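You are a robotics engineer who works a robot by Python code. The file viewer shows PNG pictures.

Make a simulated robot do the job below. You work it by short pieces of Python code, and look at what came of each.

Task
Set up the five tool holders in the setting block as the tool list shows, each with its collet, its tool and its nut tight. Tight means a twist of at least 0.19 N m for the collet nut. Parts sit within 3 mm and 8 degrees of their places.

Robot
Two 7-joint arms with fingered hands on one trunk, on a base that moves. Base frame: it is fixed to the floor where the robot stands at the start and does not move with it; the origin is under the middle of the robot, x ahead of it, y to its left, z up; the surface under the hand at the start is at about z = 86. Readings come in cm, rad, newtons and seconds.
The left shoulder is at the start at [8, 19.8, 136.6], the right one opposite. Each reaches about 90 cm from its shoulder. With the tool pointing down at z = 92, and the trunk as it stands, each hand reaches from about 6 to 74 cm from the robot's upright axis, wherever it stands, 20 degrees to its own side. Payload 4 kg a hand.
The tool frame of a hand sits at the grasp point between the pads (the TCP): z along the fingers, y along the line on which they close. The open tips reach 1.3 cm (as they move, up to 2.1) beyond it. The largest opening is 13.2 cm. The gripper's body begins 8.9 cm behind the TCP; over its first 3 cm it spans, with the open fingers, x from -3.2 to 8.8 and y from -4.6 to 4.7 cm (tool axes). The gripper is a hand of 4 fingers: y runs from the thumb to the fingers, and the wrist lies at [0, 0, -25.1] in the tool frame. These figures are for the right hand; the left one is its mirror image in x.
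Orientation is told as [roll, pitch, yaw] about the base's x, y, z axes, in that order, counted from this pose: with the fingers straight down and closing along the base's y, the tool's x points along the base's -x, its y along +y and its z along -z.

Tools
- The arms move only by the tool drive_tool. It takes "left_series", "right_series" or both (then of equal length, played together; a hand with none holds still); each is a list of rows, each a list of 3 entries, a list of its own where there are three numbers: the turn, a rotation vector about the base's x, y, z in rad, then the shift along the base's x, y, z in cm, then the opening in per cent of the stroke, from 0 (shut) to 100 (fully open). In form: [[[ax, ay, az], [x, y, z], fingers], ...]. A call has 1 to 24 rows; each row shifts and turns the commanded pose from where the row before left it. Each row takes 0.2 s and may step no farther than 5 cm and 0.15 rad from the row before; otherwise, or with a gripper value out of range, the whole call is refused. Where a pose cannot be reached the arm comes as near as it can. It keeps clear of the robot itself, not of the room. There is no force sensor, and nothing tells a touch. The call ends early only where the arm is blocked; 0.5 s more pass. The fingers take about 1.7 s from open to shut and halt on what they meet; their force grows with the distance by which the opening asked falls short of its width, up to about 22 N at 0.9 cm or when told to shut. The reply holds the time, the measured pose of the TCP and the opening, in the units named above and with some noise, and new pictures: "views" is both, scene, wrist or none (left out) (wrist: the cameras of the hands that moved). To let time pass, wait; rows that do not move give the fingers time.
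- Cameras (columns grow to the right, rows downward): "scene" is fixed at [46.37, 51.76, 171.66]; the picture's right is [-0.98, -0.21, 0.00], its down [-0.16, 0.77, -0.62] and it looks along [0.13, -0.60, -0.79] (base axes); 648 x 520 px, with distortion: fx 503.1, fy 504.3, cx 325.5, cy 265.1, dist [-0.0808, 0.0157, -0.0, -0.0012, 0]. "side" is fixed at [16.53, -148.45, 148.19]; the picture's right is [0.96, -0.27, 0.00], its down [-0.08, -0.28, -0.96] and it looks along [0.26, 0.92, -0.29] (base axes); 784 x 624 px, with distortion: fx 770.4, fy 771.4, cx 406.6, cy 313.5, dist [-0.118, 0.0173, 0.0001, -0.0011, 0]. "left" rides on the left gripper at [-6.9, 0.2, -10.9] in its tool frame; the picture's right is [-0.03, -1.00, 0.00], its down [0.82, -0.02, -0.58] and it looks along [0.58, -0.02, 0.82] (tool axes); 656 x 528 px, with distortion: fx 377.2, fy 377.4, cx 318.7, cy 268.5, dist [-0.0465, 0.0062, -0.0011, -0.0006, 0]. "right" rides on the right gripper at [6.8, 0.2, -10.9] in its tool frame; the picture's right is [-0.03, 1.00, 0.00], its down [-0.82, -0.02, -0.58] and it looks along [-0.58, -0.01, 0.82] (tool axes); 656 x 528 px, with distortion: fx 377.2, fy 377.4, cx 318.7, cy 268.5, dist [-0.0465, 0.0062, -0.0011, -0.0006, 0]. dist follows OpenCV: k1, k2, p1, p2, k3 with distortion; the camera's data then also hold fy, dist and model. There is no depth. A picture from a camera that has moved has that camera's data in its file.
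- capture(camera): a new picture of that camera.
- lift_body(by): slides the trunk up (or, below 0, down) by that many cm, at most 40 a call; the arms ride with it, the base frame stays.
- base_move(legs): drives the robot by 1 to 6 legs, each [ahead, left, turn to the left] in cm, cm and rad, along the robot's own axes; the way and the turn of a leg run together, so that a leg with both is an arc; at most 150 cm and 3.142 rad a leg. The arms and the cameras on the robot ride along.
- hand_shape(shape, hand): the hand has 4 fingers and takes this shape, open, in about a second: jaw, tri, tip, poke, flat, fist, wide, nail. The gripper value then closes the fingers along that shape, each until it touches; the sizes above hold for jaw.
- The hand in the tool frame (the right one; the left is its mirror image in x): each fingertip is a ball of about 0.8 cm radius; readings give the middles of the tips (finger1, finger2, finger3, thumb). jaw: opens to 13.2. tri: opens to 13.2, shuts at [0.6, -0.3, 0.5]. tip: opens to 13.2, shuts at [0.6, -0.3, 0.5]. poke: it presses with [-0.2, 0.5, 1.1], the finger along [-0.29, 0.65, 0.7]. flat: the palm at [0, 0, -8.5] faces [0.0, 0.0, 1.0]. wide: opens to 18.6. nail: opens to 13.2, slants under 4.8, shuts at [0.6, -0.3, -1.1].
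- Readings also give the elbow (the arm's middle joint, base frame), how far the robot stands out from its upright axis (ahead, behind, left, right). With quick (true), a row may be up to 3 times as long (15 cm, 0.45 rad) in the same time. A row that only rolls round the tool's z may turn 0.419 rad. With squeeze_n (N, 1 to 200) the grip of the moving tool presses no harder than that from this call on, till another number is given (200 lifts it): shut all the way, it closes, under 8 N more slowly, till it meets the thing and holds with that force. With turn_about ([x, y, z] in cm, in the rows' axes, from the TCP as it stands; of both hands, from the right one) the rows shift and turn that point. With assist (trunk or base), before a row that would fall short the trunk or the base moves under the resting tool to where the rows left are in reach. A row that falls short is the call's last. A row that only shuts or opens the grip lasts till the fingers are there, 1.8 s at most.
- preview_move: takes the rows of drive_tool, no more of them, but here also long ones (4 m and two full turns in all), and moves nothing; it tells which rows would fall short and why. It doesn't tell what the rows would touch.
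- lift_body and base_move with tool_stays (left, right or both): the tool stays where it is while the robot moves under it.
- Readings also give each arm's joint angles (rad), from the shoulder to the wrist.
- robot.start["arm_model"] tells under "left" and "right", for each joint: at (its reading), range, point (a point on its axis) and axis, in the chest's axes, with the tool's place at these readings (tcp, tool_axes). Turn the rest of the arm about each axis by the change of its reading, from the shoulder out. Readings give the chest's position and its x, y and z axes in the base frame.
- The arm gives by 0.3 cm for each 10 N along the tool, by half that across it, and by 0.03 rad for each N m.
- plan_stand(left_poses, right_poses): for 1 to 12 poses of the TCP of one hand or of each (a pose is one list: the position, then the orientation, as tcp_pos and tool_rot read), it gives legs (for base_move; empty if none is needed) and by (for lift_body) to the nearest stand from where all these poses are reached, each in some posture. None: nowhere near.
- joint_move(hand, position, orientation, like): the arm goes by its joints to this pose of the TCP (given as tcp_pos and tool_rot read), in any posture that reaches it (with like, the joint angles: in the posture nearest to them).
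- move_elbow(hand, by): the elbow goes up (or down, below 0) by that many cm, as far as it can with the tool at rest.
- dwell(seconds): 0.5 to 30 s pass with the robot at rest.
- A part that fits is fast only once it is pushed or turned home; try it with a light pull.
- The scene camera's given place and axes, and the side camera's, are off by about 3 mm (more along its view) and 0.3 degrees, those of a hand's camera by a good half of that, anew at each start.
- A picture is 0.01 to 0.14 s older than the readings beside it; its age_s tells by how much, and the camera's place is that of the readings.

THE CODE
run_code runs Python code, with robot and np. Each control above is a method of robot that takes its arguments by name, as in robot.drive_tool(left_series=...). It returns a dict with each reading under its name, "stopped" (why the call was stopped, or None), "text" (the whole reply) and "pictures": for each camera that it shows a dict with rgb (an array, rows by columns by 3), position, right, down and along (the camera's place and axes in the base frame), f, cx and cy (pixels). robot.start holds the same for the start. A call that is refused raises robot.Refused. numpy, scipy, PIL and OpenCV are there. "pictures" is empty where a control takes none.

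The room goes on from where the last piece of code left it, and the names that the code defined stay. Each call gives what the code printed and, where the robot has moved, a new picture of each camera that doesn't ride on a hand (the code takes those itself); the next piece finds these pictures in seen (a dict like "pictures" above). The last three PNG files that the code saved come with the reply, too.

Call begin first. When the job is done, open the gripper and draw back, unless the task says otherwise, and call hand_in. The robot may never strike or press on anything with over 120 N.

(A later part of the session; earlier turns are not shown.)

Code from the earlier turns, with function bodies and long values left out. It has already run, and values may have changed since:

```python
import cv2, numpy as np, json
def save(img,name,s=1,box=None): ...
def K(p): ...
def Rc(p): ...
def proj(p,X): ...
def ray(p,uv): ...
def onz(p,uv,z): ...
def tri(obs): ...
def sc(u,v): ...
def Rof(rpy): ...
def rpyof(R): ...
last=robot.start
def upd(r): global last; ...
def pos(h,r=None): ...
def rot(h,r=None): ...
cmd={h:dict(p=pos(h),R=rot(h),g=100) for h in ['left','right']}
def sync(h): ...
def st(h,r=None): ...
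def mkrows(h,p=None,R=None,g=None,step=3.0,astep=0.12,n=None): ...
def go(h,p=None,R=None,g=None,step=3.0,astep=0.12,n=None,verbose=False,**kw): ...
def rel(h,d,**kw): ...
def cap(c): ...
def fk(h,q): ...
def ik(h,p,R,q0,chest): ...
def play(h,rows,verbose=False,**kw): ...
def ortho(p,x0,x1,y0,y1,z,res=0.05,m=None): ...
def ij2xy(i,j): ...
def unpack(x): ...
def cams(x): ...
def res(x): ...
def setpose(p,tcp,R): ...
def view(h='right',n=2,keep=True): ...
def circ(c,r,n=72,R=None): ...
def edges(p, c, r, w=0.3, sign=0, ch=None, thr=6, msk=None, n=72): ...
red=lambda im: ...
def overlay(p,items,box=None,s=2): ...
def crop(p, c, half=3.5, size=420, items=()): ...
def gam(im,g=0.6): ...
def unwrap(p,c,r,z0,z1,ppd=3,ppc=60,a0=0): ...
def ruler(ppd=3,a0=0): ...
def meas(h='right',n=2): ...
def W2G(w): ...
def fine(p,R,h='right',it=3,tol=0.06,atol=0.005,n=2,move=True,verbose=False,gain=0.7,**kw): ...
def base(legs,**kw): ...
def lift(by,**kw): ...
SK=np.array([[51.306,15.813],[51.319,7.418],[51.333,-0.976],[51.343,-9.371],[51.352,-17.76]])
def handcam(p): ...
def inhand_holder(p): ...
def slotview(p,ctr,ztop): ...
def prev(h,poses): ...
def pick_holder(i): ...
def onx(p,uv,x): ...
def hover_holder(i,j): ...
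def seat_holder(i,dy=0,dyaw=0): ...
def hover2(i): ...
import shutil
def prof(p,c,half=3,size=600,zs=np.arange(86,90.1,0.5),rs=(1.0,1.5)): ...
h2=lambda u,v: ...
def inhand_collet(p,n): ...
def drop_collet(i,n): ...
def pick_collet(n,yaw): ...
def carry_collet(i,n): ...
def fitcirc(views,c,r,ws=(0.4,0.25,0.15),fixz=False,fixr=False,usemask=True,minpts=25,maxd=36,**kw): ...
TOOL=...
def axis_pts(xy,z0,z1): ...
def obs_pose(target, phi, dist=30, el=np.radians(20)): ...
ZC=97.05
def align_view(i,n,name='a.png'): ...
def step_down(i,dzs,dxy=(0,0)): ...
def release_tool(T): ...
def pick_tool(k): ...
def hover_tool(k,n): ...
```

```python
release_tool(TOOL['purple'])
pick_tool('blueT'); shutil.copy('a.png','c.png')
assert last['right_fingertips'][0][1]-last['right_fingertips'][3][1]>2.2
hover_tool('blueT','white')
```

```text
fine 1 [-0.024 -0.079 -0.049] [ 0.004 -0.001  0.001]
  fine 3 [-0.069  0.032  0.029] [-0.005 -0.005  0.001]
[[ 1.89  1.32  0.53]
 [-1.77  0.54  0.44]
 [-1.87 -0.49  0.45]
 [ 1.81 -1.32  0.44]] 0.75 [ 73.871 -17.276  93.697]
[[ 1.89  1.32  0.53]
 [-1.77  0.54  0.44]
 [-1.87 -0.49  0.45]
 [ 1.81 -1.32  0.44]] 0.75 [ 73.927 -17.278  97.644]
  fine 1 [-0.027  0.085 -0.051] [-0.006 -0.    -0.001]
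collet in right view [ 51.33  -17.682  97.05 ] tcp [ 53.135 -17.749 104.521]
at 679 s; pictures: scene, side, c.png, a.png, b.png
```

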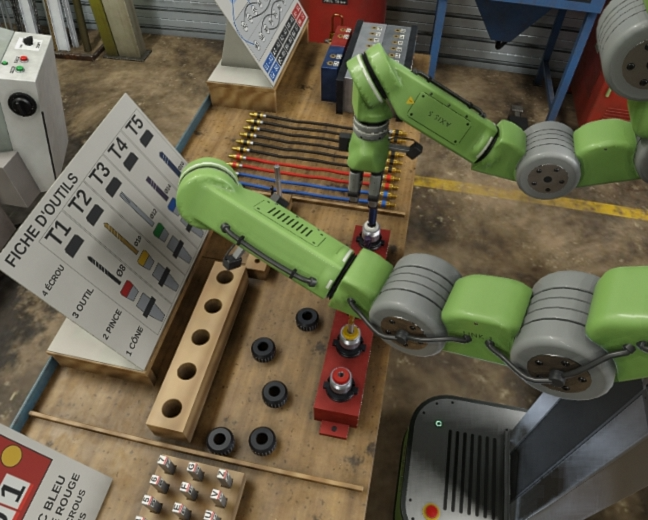

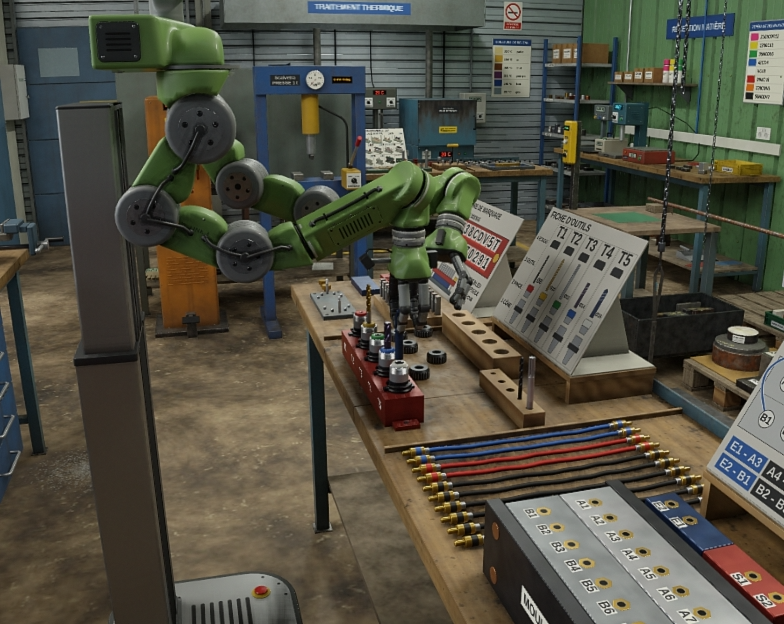

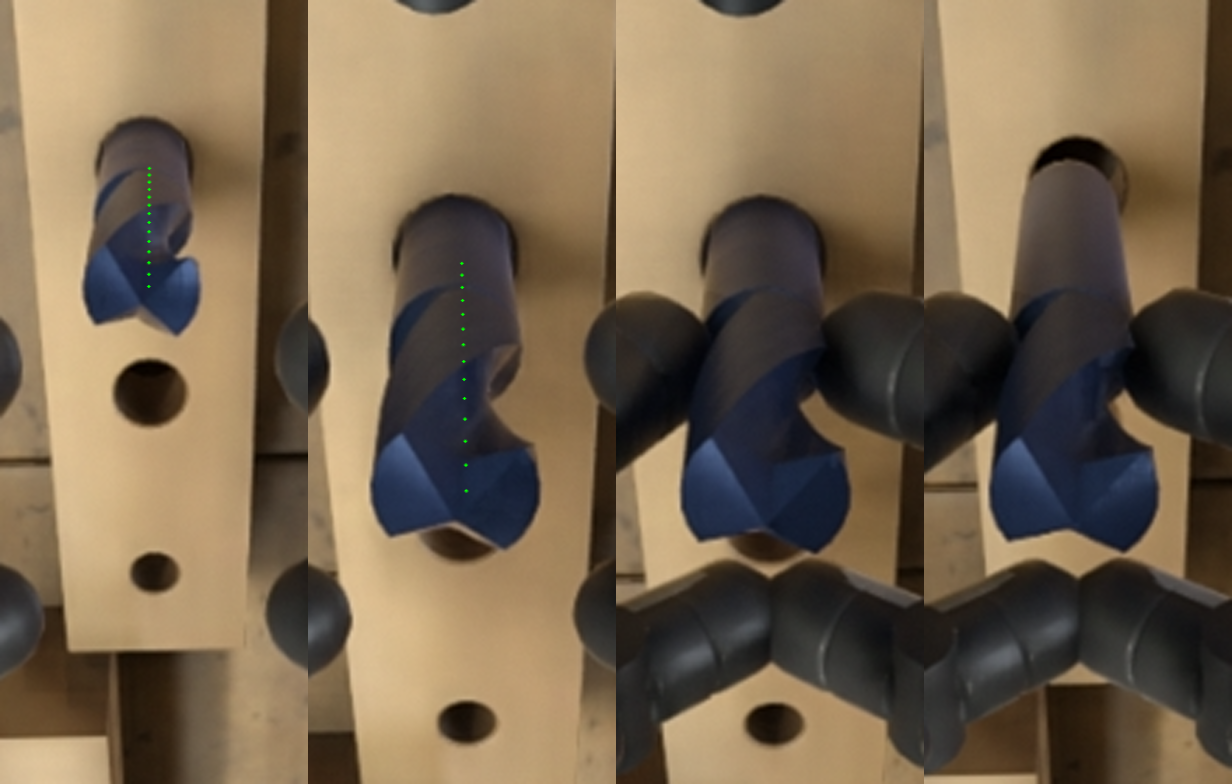

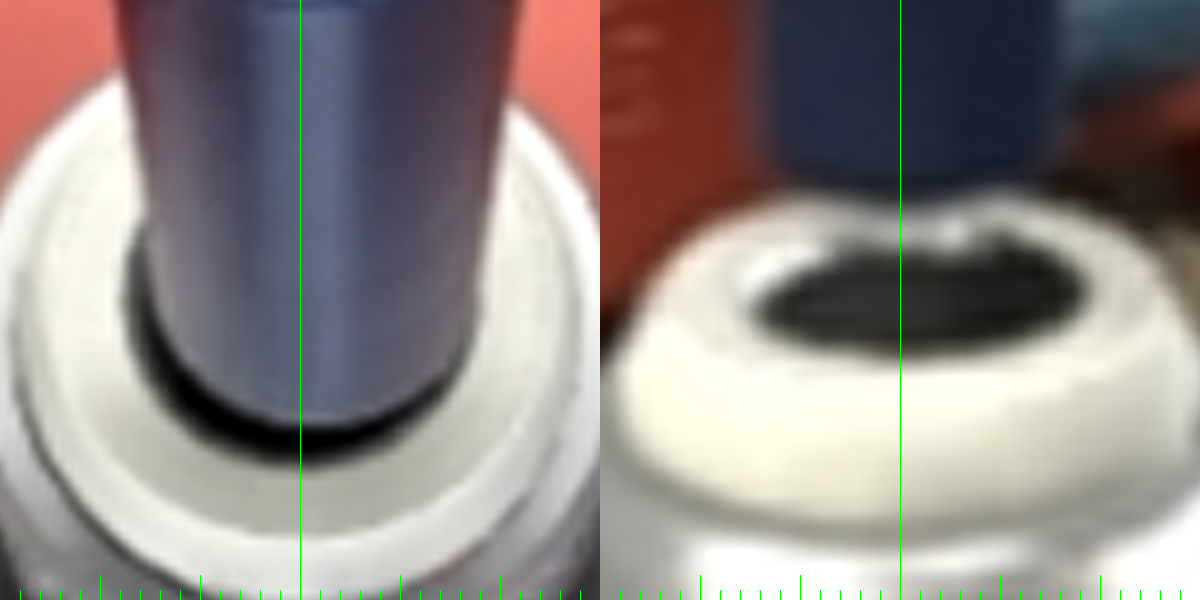

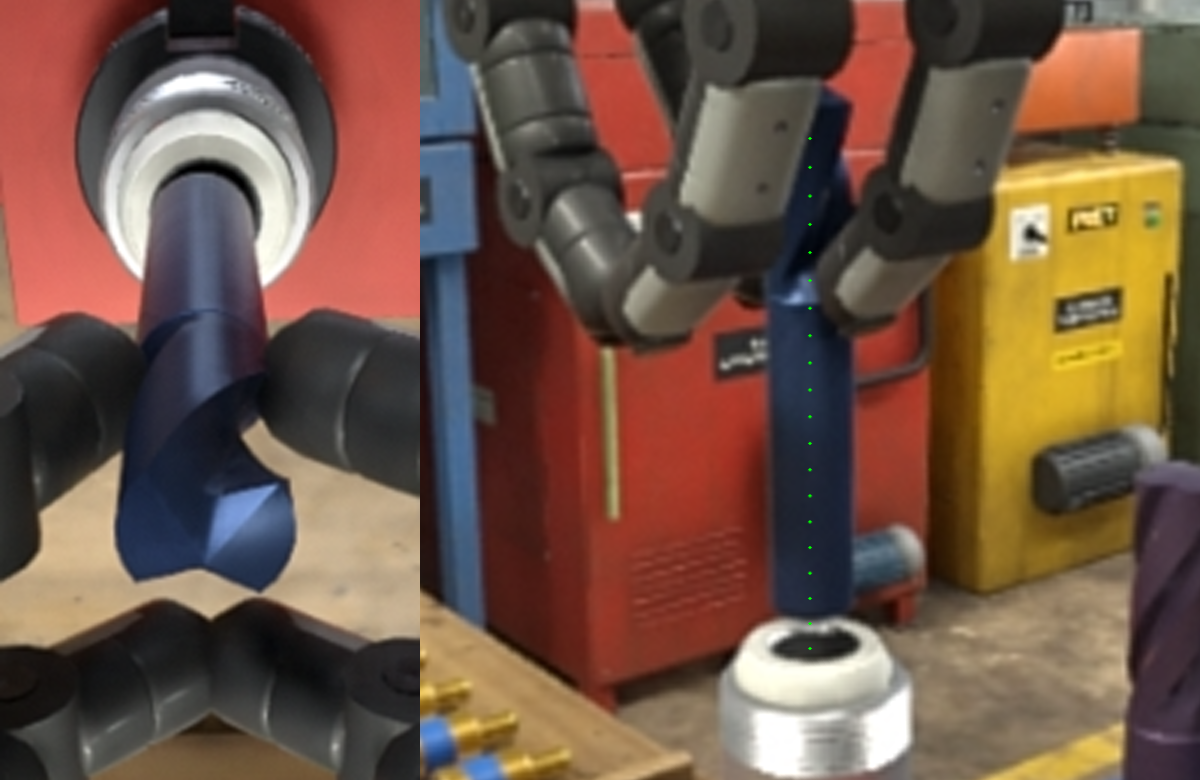

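```python
rel('right',[0,0.08,-0.35])
pr,pl=align_view(4,'white')
```

```text
collet in right view [ 51.402 -17.827  97.05 ] tcp [ 53.223 -17.789 104.207]
at 680 s; pictures: scene, side, a.png
```

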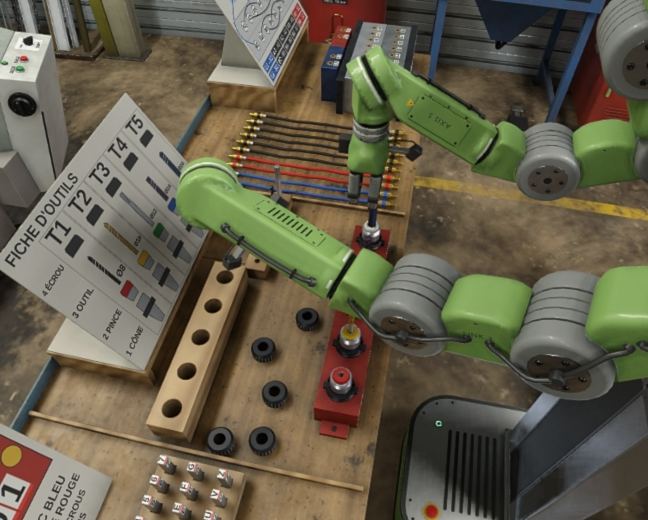

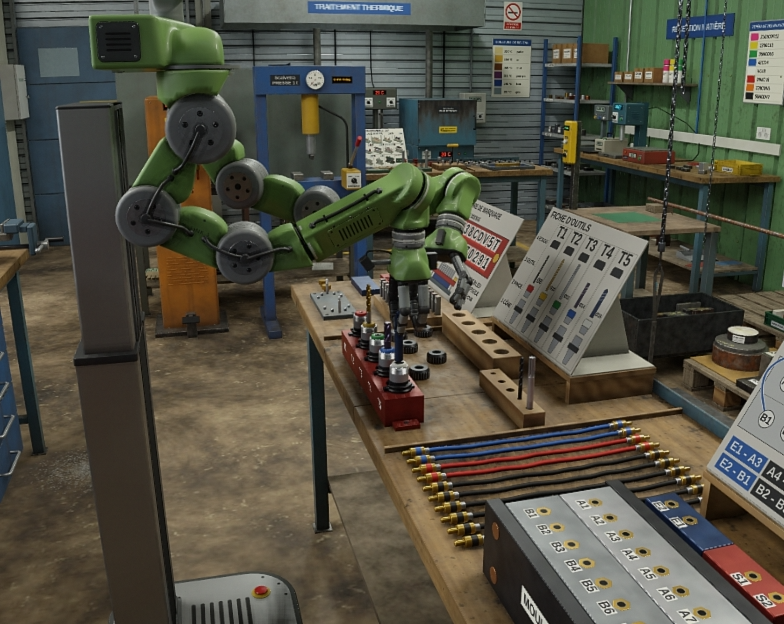

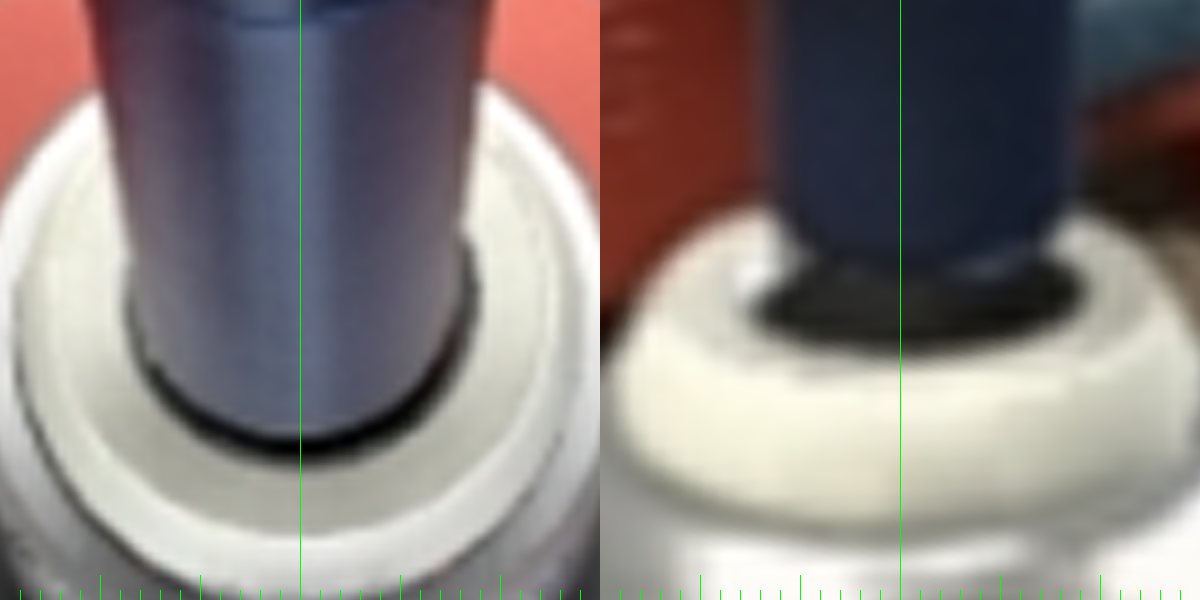

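```python
step_down(4,[-0.8,-1.0,-1.2,-0.7,-0.35],(0,-0.01))
```

```text
[ 53.277 -17.589 103.39 ] [ 53.117 -17.783 103.422] [ 1.89  1.32  0.53  1.81 -1.32  0.44]
[ 53.277 -17.589 102.39 ] [ 53.233 -17.678 102.44 ] [ 1.89  1.32  0.53  1.81 -1.32  0.44]
[ 53.277 -17.589 101.19 ] [ 53.342 -17.685 101.205] [ 1.89  1.32  0.53  1.81 -1.32  0.44]
[ 53.277 -17.589 100.49 ] [ 53.214 -17.818 100.598] [ 1.89  1.32  0.53  1.81 -1.32  0.44]
[ 53.277 -17.589 100.14 ] [ 53.3   -17.759 100.329] [ 1.89  1.32  0.53  1.81 -1.32  0.44]
at 687 s; pictures: scene, side, a.png
```

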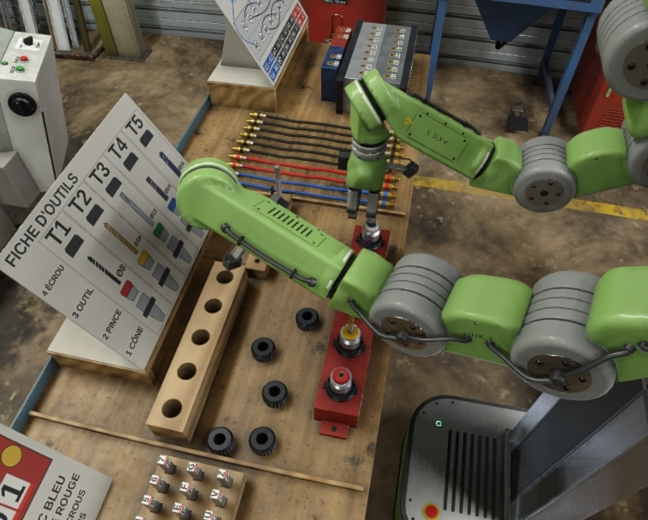

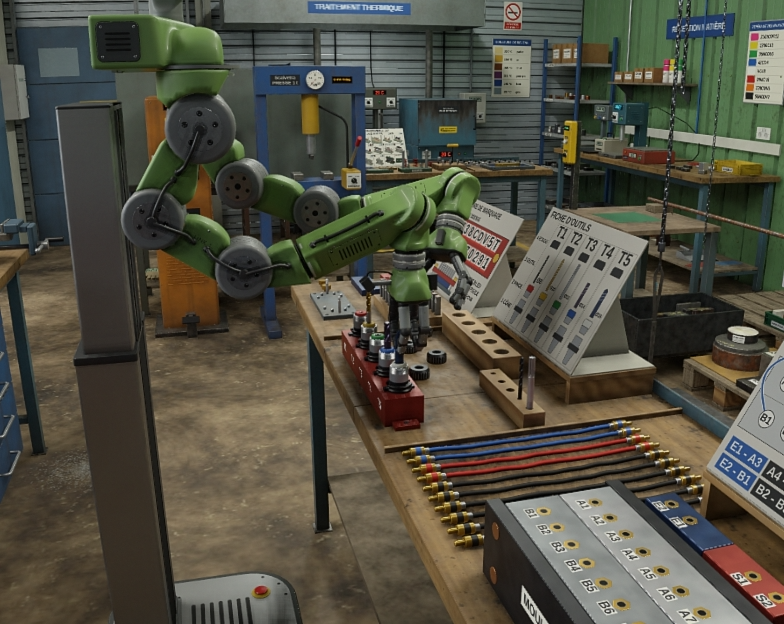

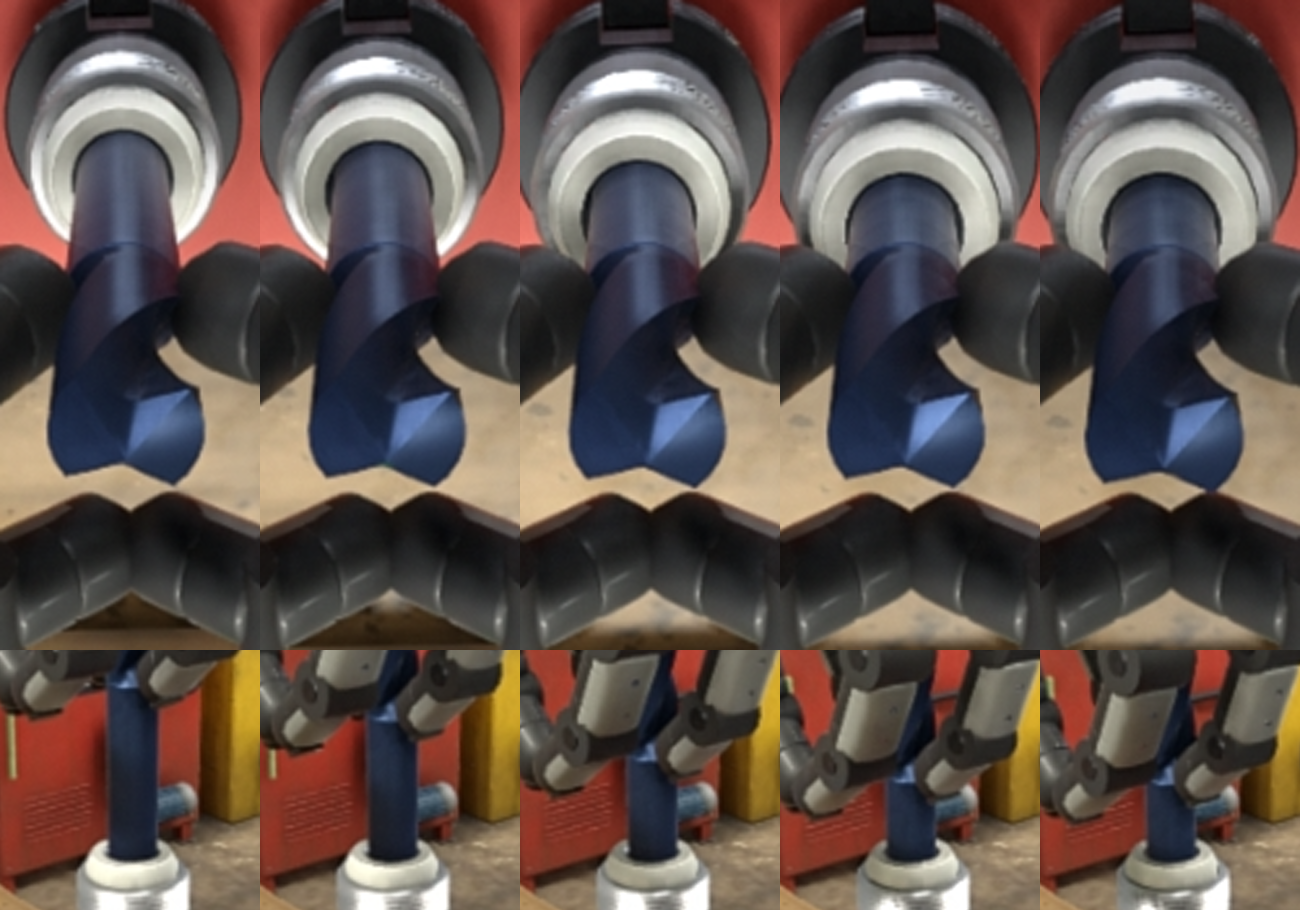

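```python
tpL,RL,cp=obs_pose([*SK[0],99],np.radians(-128),dist=32)
go('left',tpL,RL)
release_tool(TOOL['blueT'])
pick_tool('black'); shutil.copy('a.png','c.png')
assert last['right_fingertips'][0][1]-last['right_fingertips'][3][1]>1.5
hover_tool('black','red')
```

```text
fine 1 [-0.114  0.011  0.046] [ 0.005 -0.006  0.003]
  fine 3 [0.005 0.072 0.119] [ 0.003 -0.     0.003]
[[ 1.77  1.03  0.5 ]
 [-1.79  0.38  0.39]
 [-1.79 -0.71  0.37]
 [ 1.91 -0.88  0.54]] 0.08 [ 73.775 -21.855  94.012]
[[ 1.81  0.88  0.5 ]
 [-1.77  0.34  0.54]
 [-1.78 -0.7   0.5 ]
 [ 1.91 -0.88  0.54]] 0.13 [ 73.791 -21.733  98.078]
  fine 1 [0.034 0.091 0.151] [-0.006 -0.002  0.002]
collet in right view [51.427 15.889 97.05 ] tcp [ 53.138  15.887 104.98 ]
at 732 s; pictures: scene, side, c.png, a.png, b.png
```

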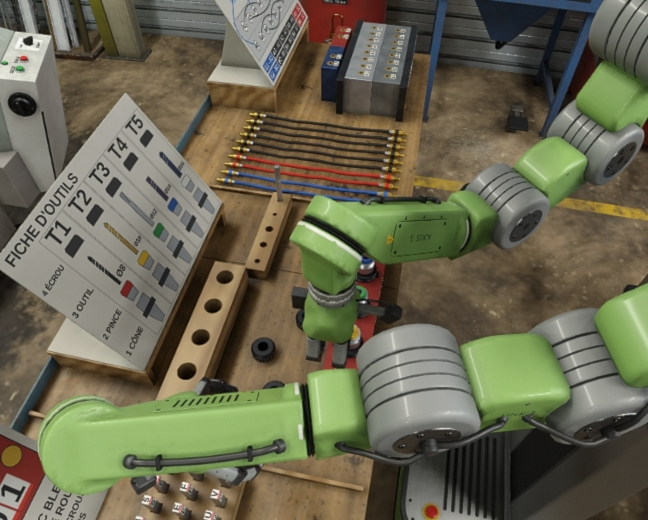

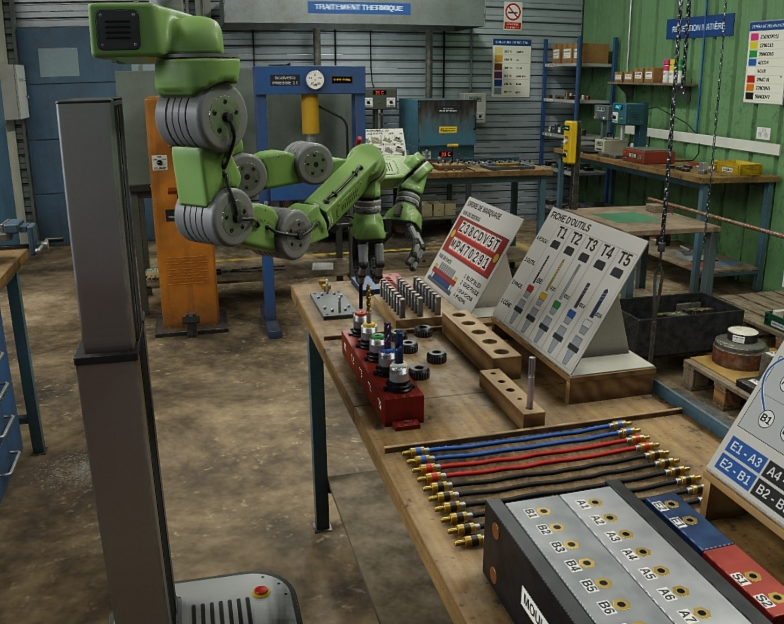

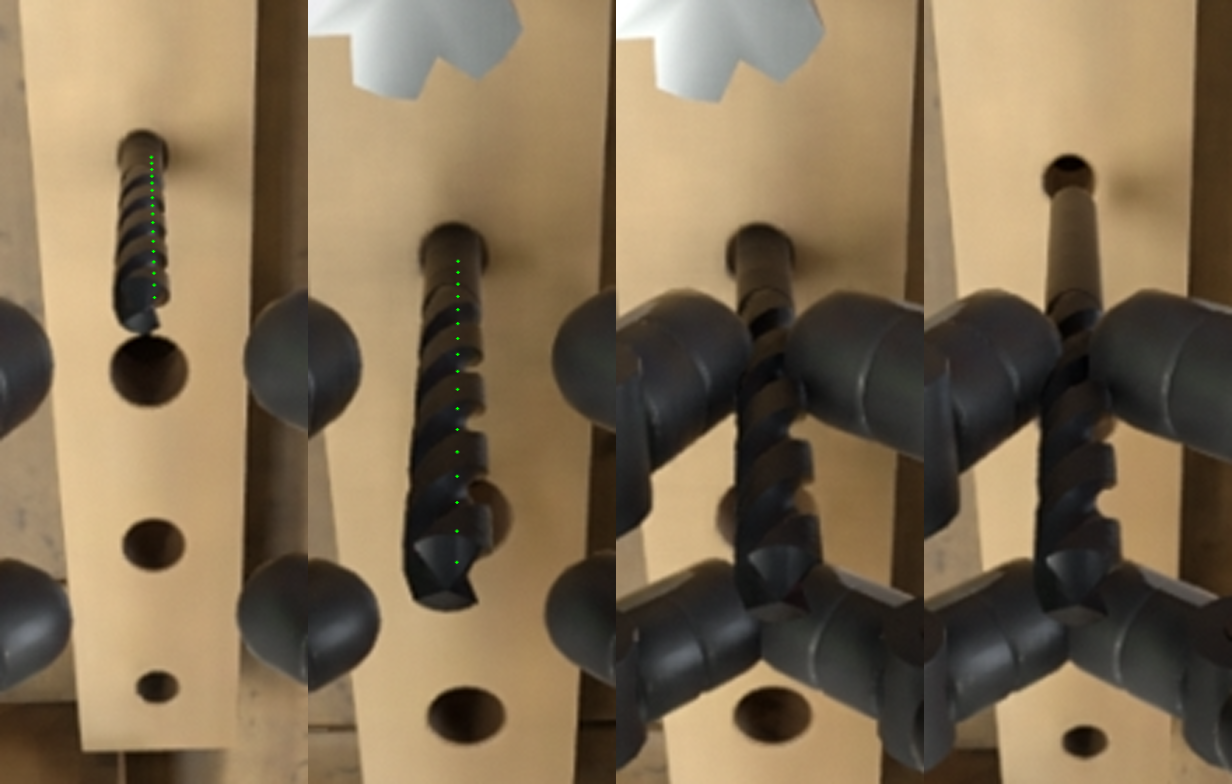

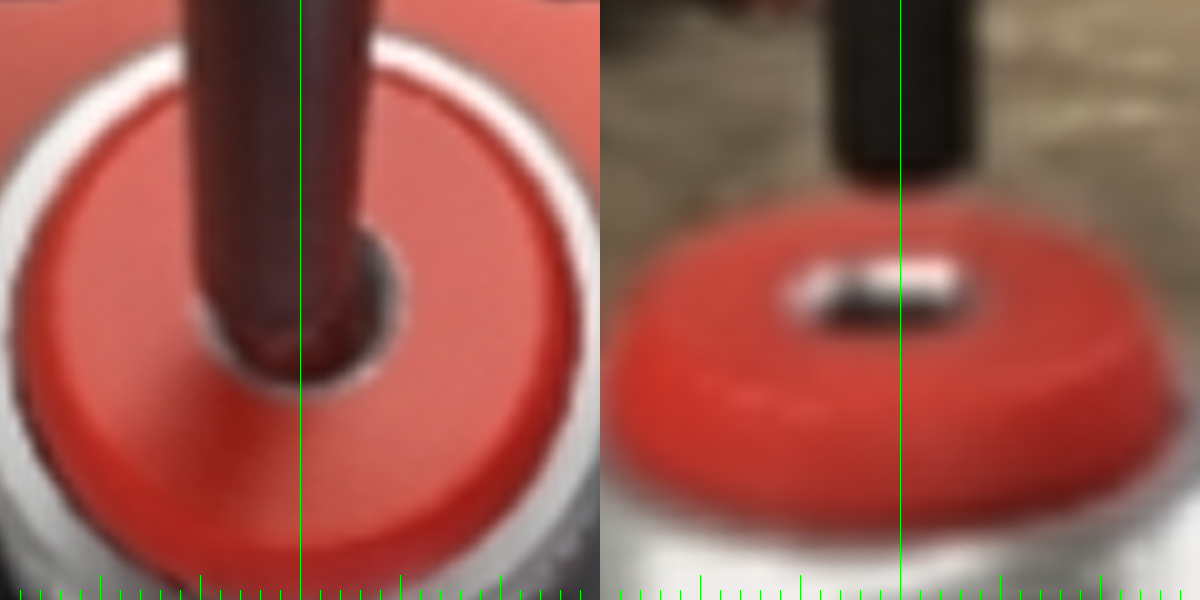

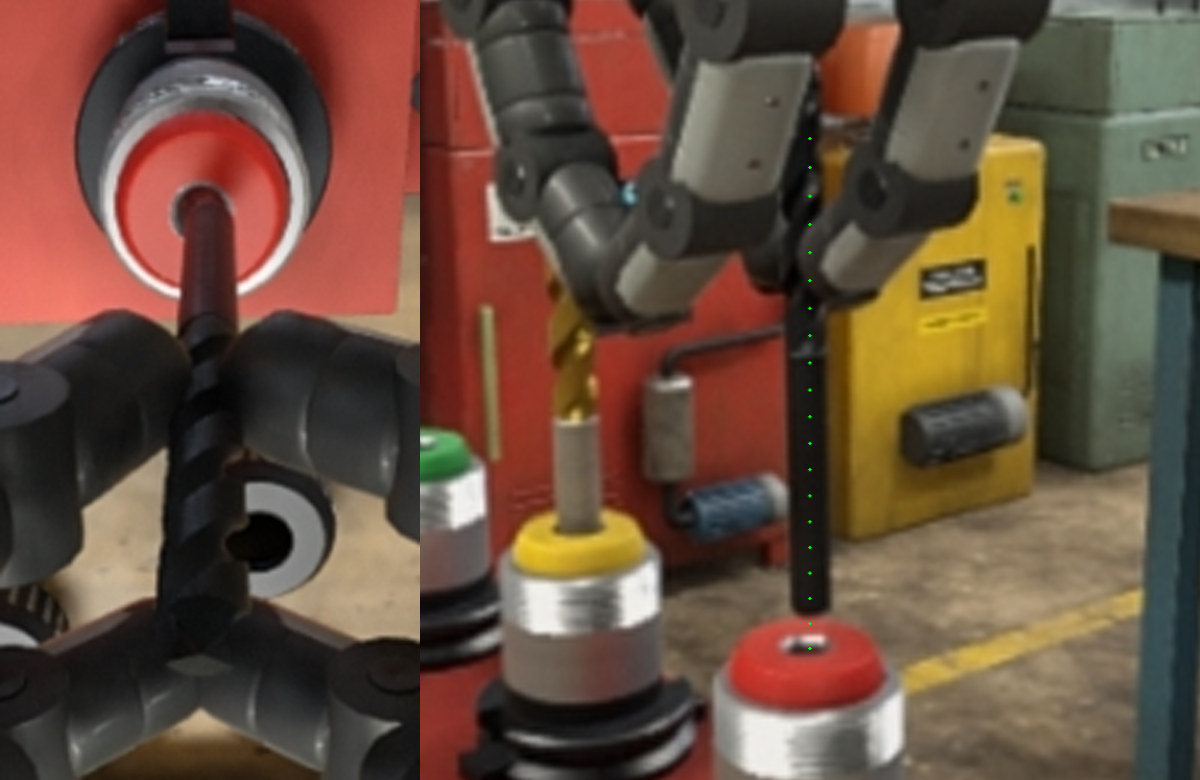

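```python
rel('right',[0.03,-0.12,-0.35])
pr,pl=align_view(0,'red')
```

```text
collet in right view [51.412 15.779 97.05 ] tcp [ 53.201  15.689 104.523]
at 733 s; pictures: scene, side, a.png
```

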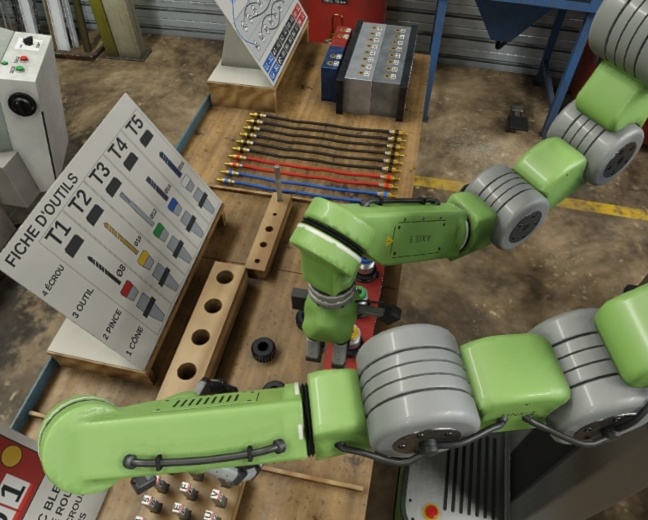

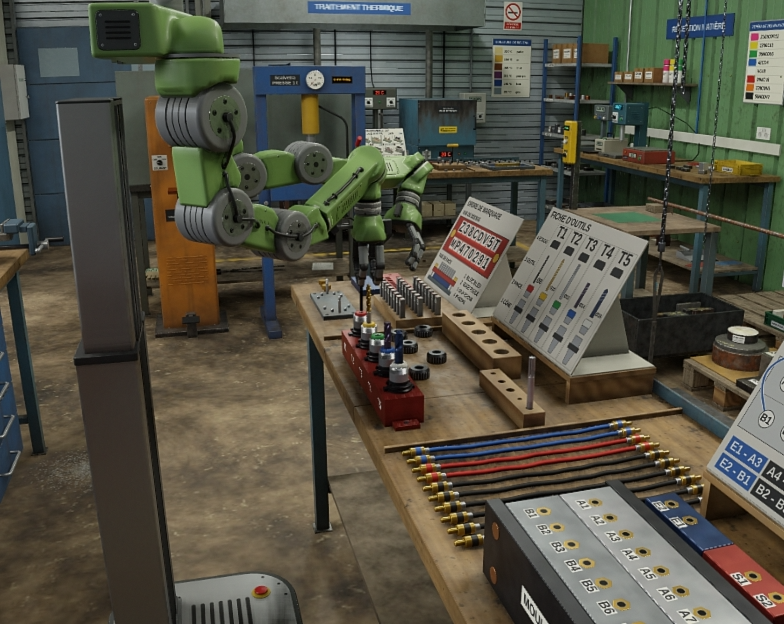

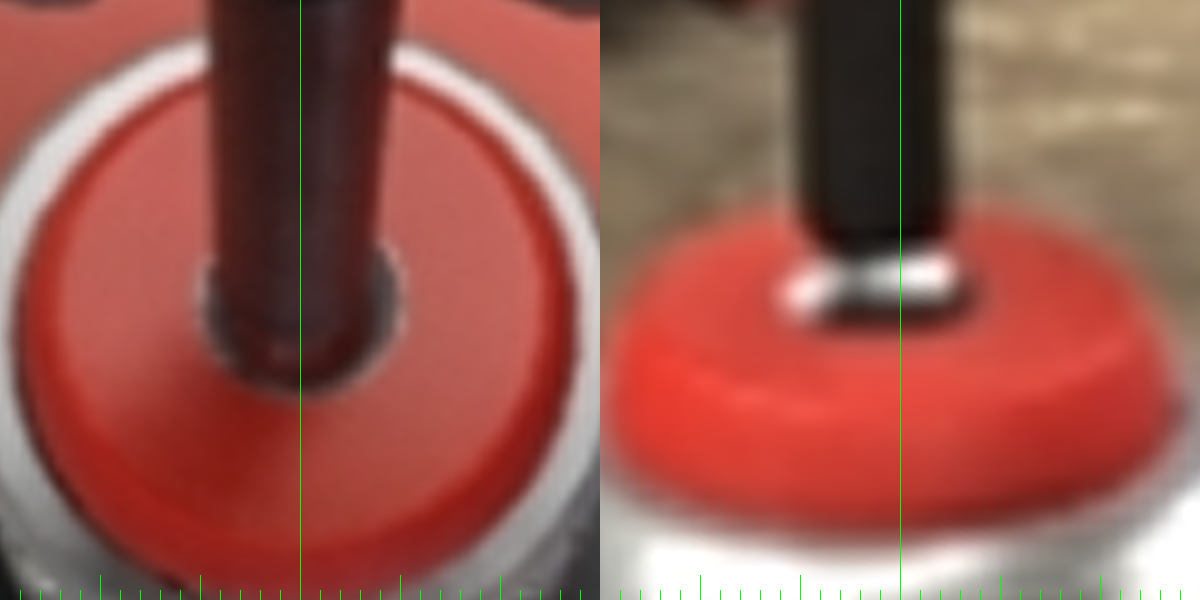

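```python
step_down(0,[-0.8,-1.0,-1.2,-0.7,-0.35],(-0.05,0))
```

```text
[ 53.214  15.865 103.746] [ 53.102  15.614 103.751] [ 1.84  0.98  0.51  1.82 -0.8   0.44]
[ 53.214  15.865 102.746] [ 53.066  15.639 102.73 ] [ 1.78  0.99  0.51  1.88 -0.8   0.5 ]
[ 53.214  15.865 101.546] [ 53.147  15.689 101.604] [ 1.78  0.99  0.51  1.88 -0.8   0.5 ]
[ 53.214  15.865 100.846] [ 53.154  15.548 100.945] [ 1.78  0.99  0.51  1.88 -0.8   0.5 ]
[ 53.214  15.865 100.496] [ 53.043  15.72  100.829] [ 1.78  0.99  0.51  1.88 -0.8   0.5 ]
at 741 s; pictures: scene, side, a.png
```

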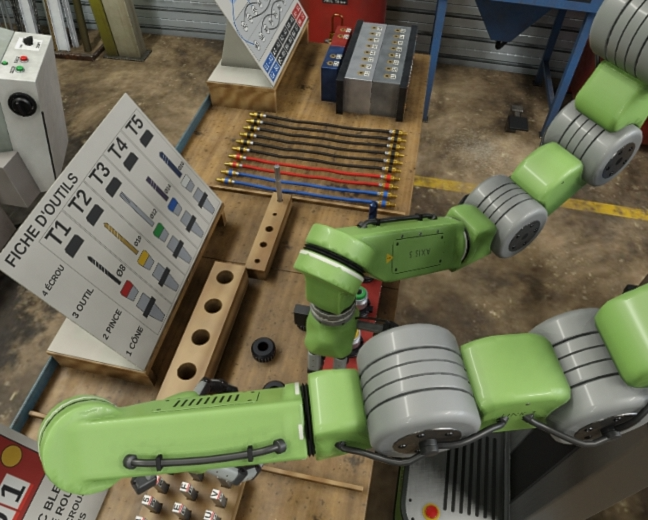

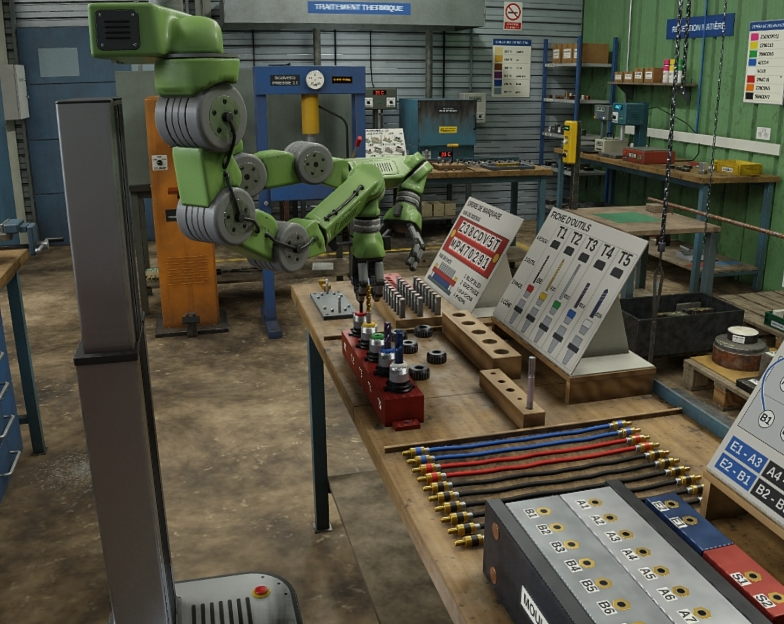

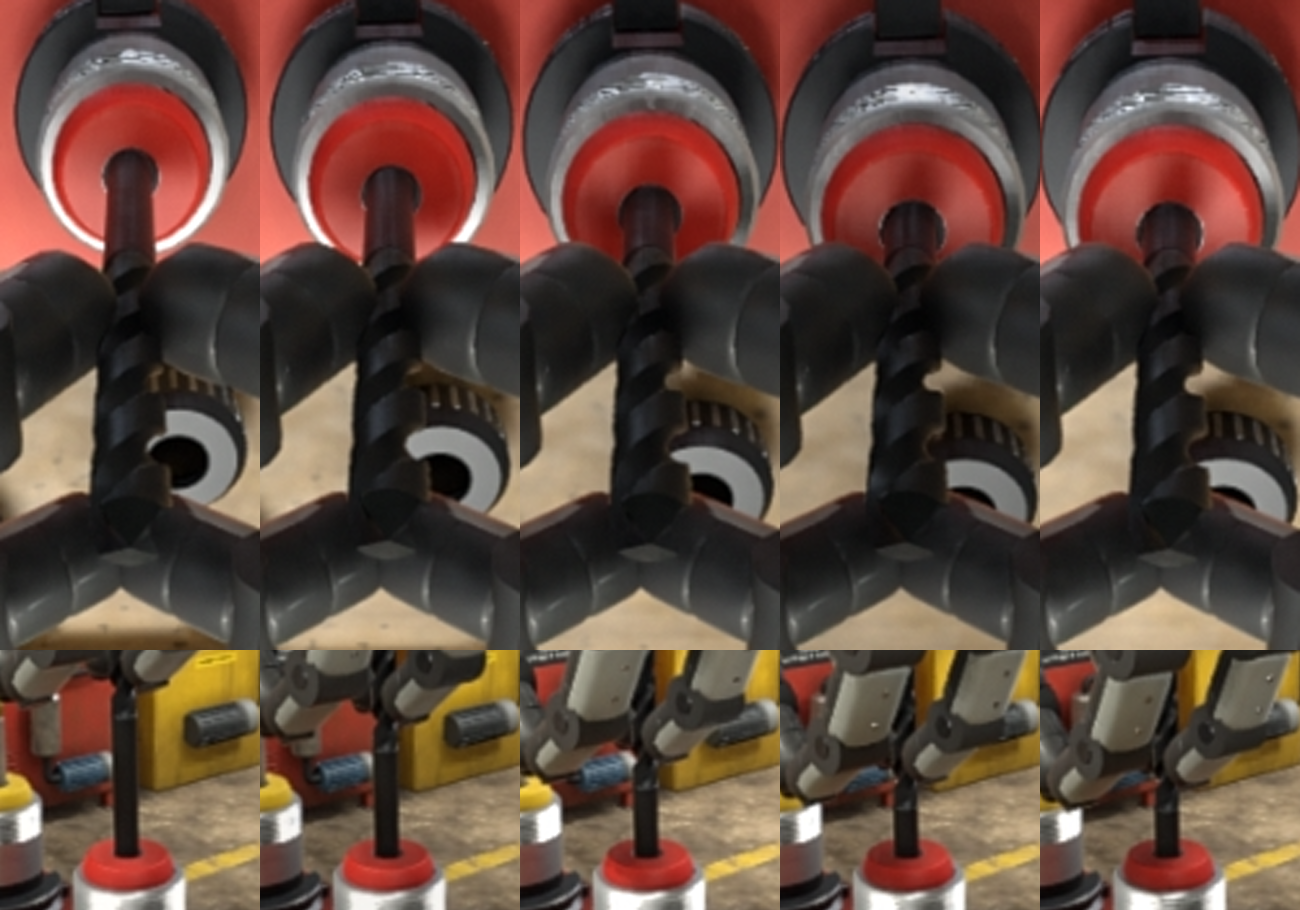

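```python
release_tool(TOOL['black'])
TOOL['silver']['xy'][0]=73.82
pick_tool('silver'); shutil.copy('a.png','c.png')
assert last['right_fingertips'][0][1]-last['right_fingertips'][3][1]>1.8
hover_tool('silver','green')
```

```text
fine 1 [0.111 0.08  0.158] [-0.001 -0.007  0.002]
  fine 3 [ 0.079 -0.078  0.008] [-0.004 -0.005  0.001]
[[ 1.81  1.14  0.47]
 [-1.8   0.68  0.43]
 [-1.82 -0.61  0.36]
 [ 1.87 -1.19  0.53]] 0.63 [ 73.742 -26.193  94.571]
[[ 1.81  1.14  0.47]
 [-1.8   0.68  0.43]
 [-1.79 -0.48  0.34]
 [ 1.88 -1.11  0.53]] 0.43 [ 73.935 -26.285  98.555]
  fine 1 [0.133 0.043 0.063] [0.001 0.    0.008]
collet in right view [51.327 -0.894 97.05 ] tcp [ 53.018  -1.061 105.581]
at 783 s; pictures: scene, side, c.png, a.png, b.png
```

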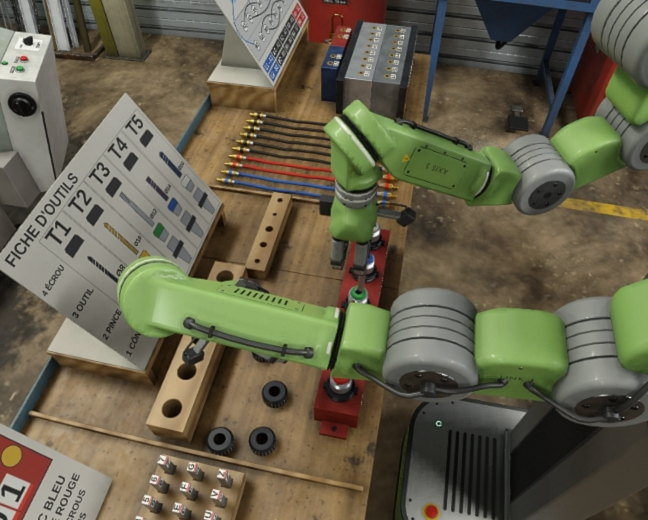

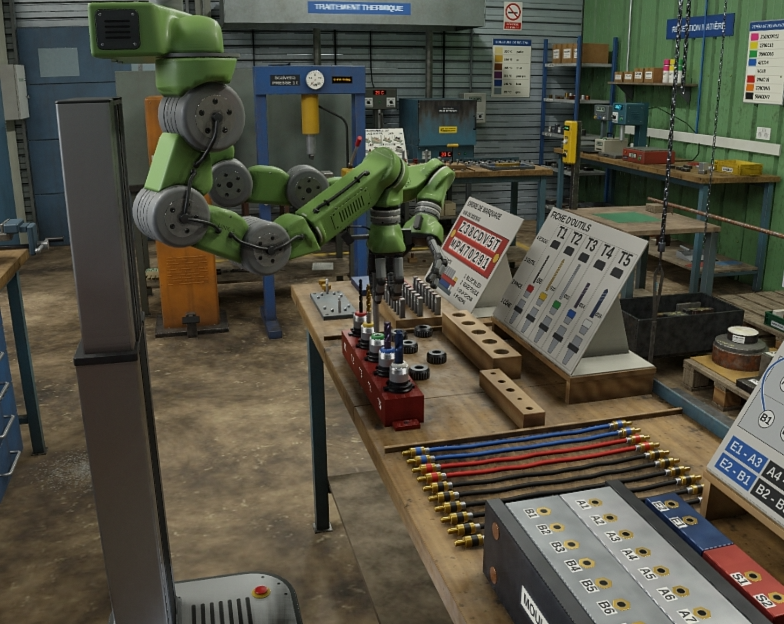

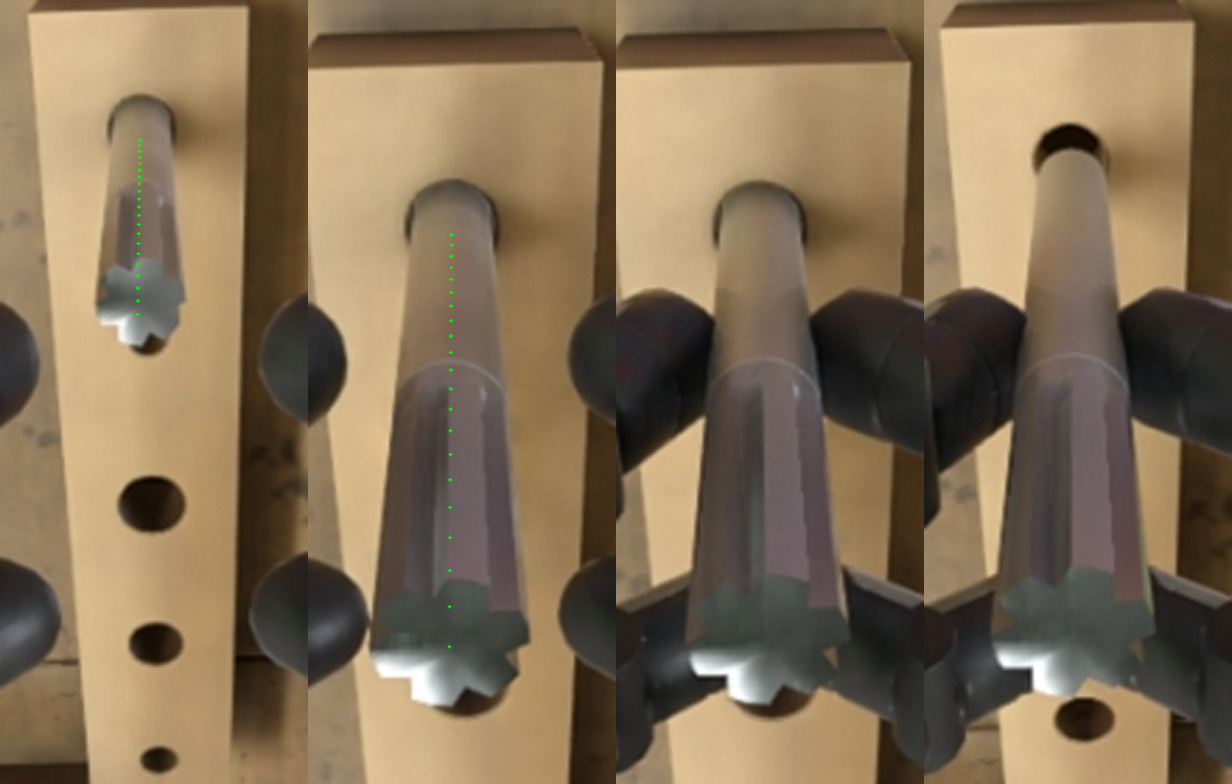

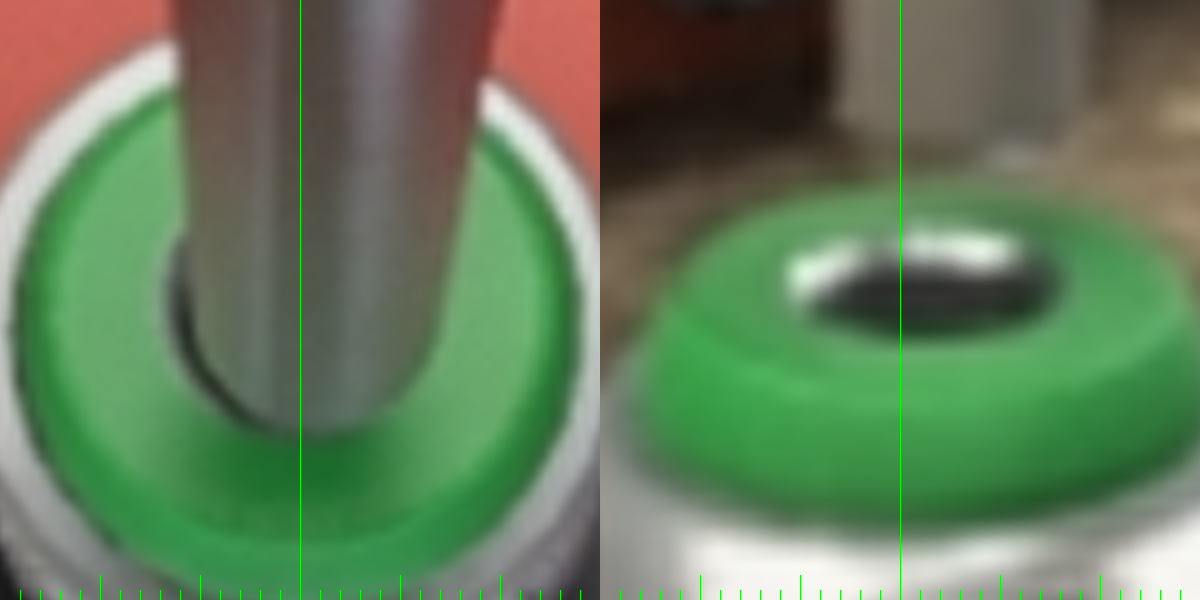

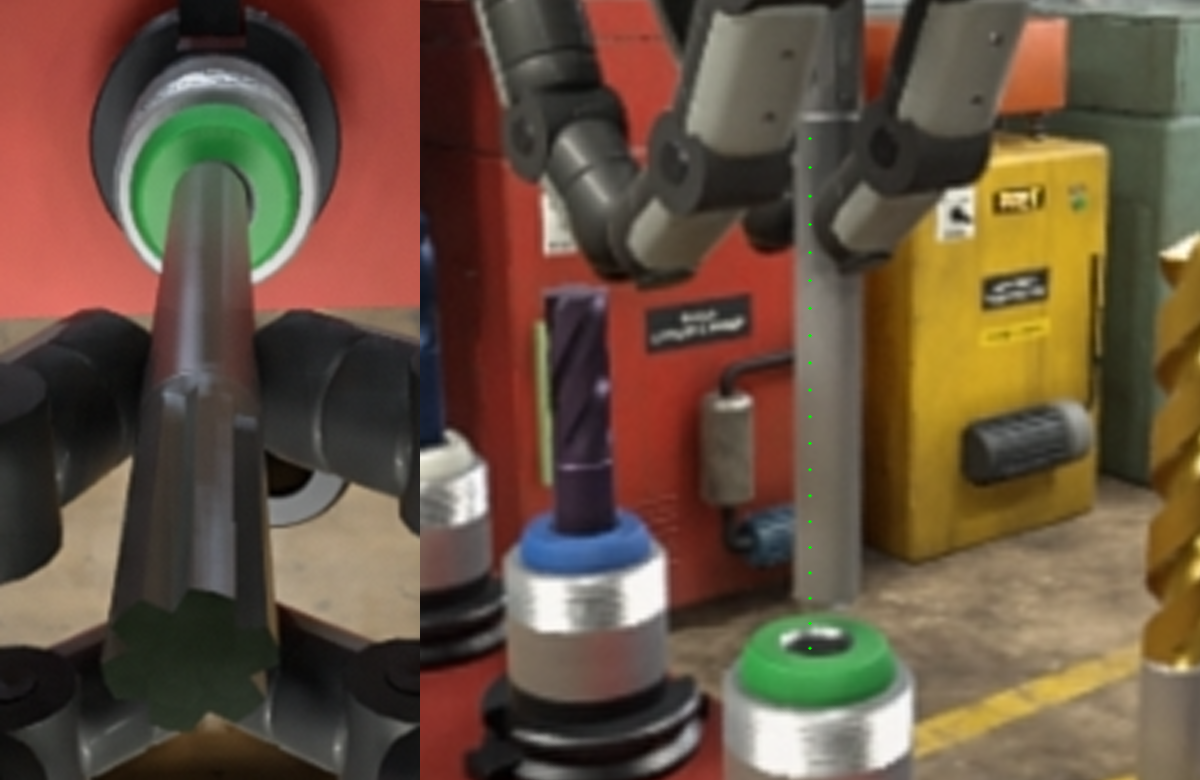

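```python
rel('right',[0.28,0.085,-0.3])
pr,pl=align_view(2,'green')
```

```text
collet in right view [51.29  -0.922 97.05 ] tcp [ 53.269  -1.012 105.326]
at 785 s; pictures: scene, side, a.png
```

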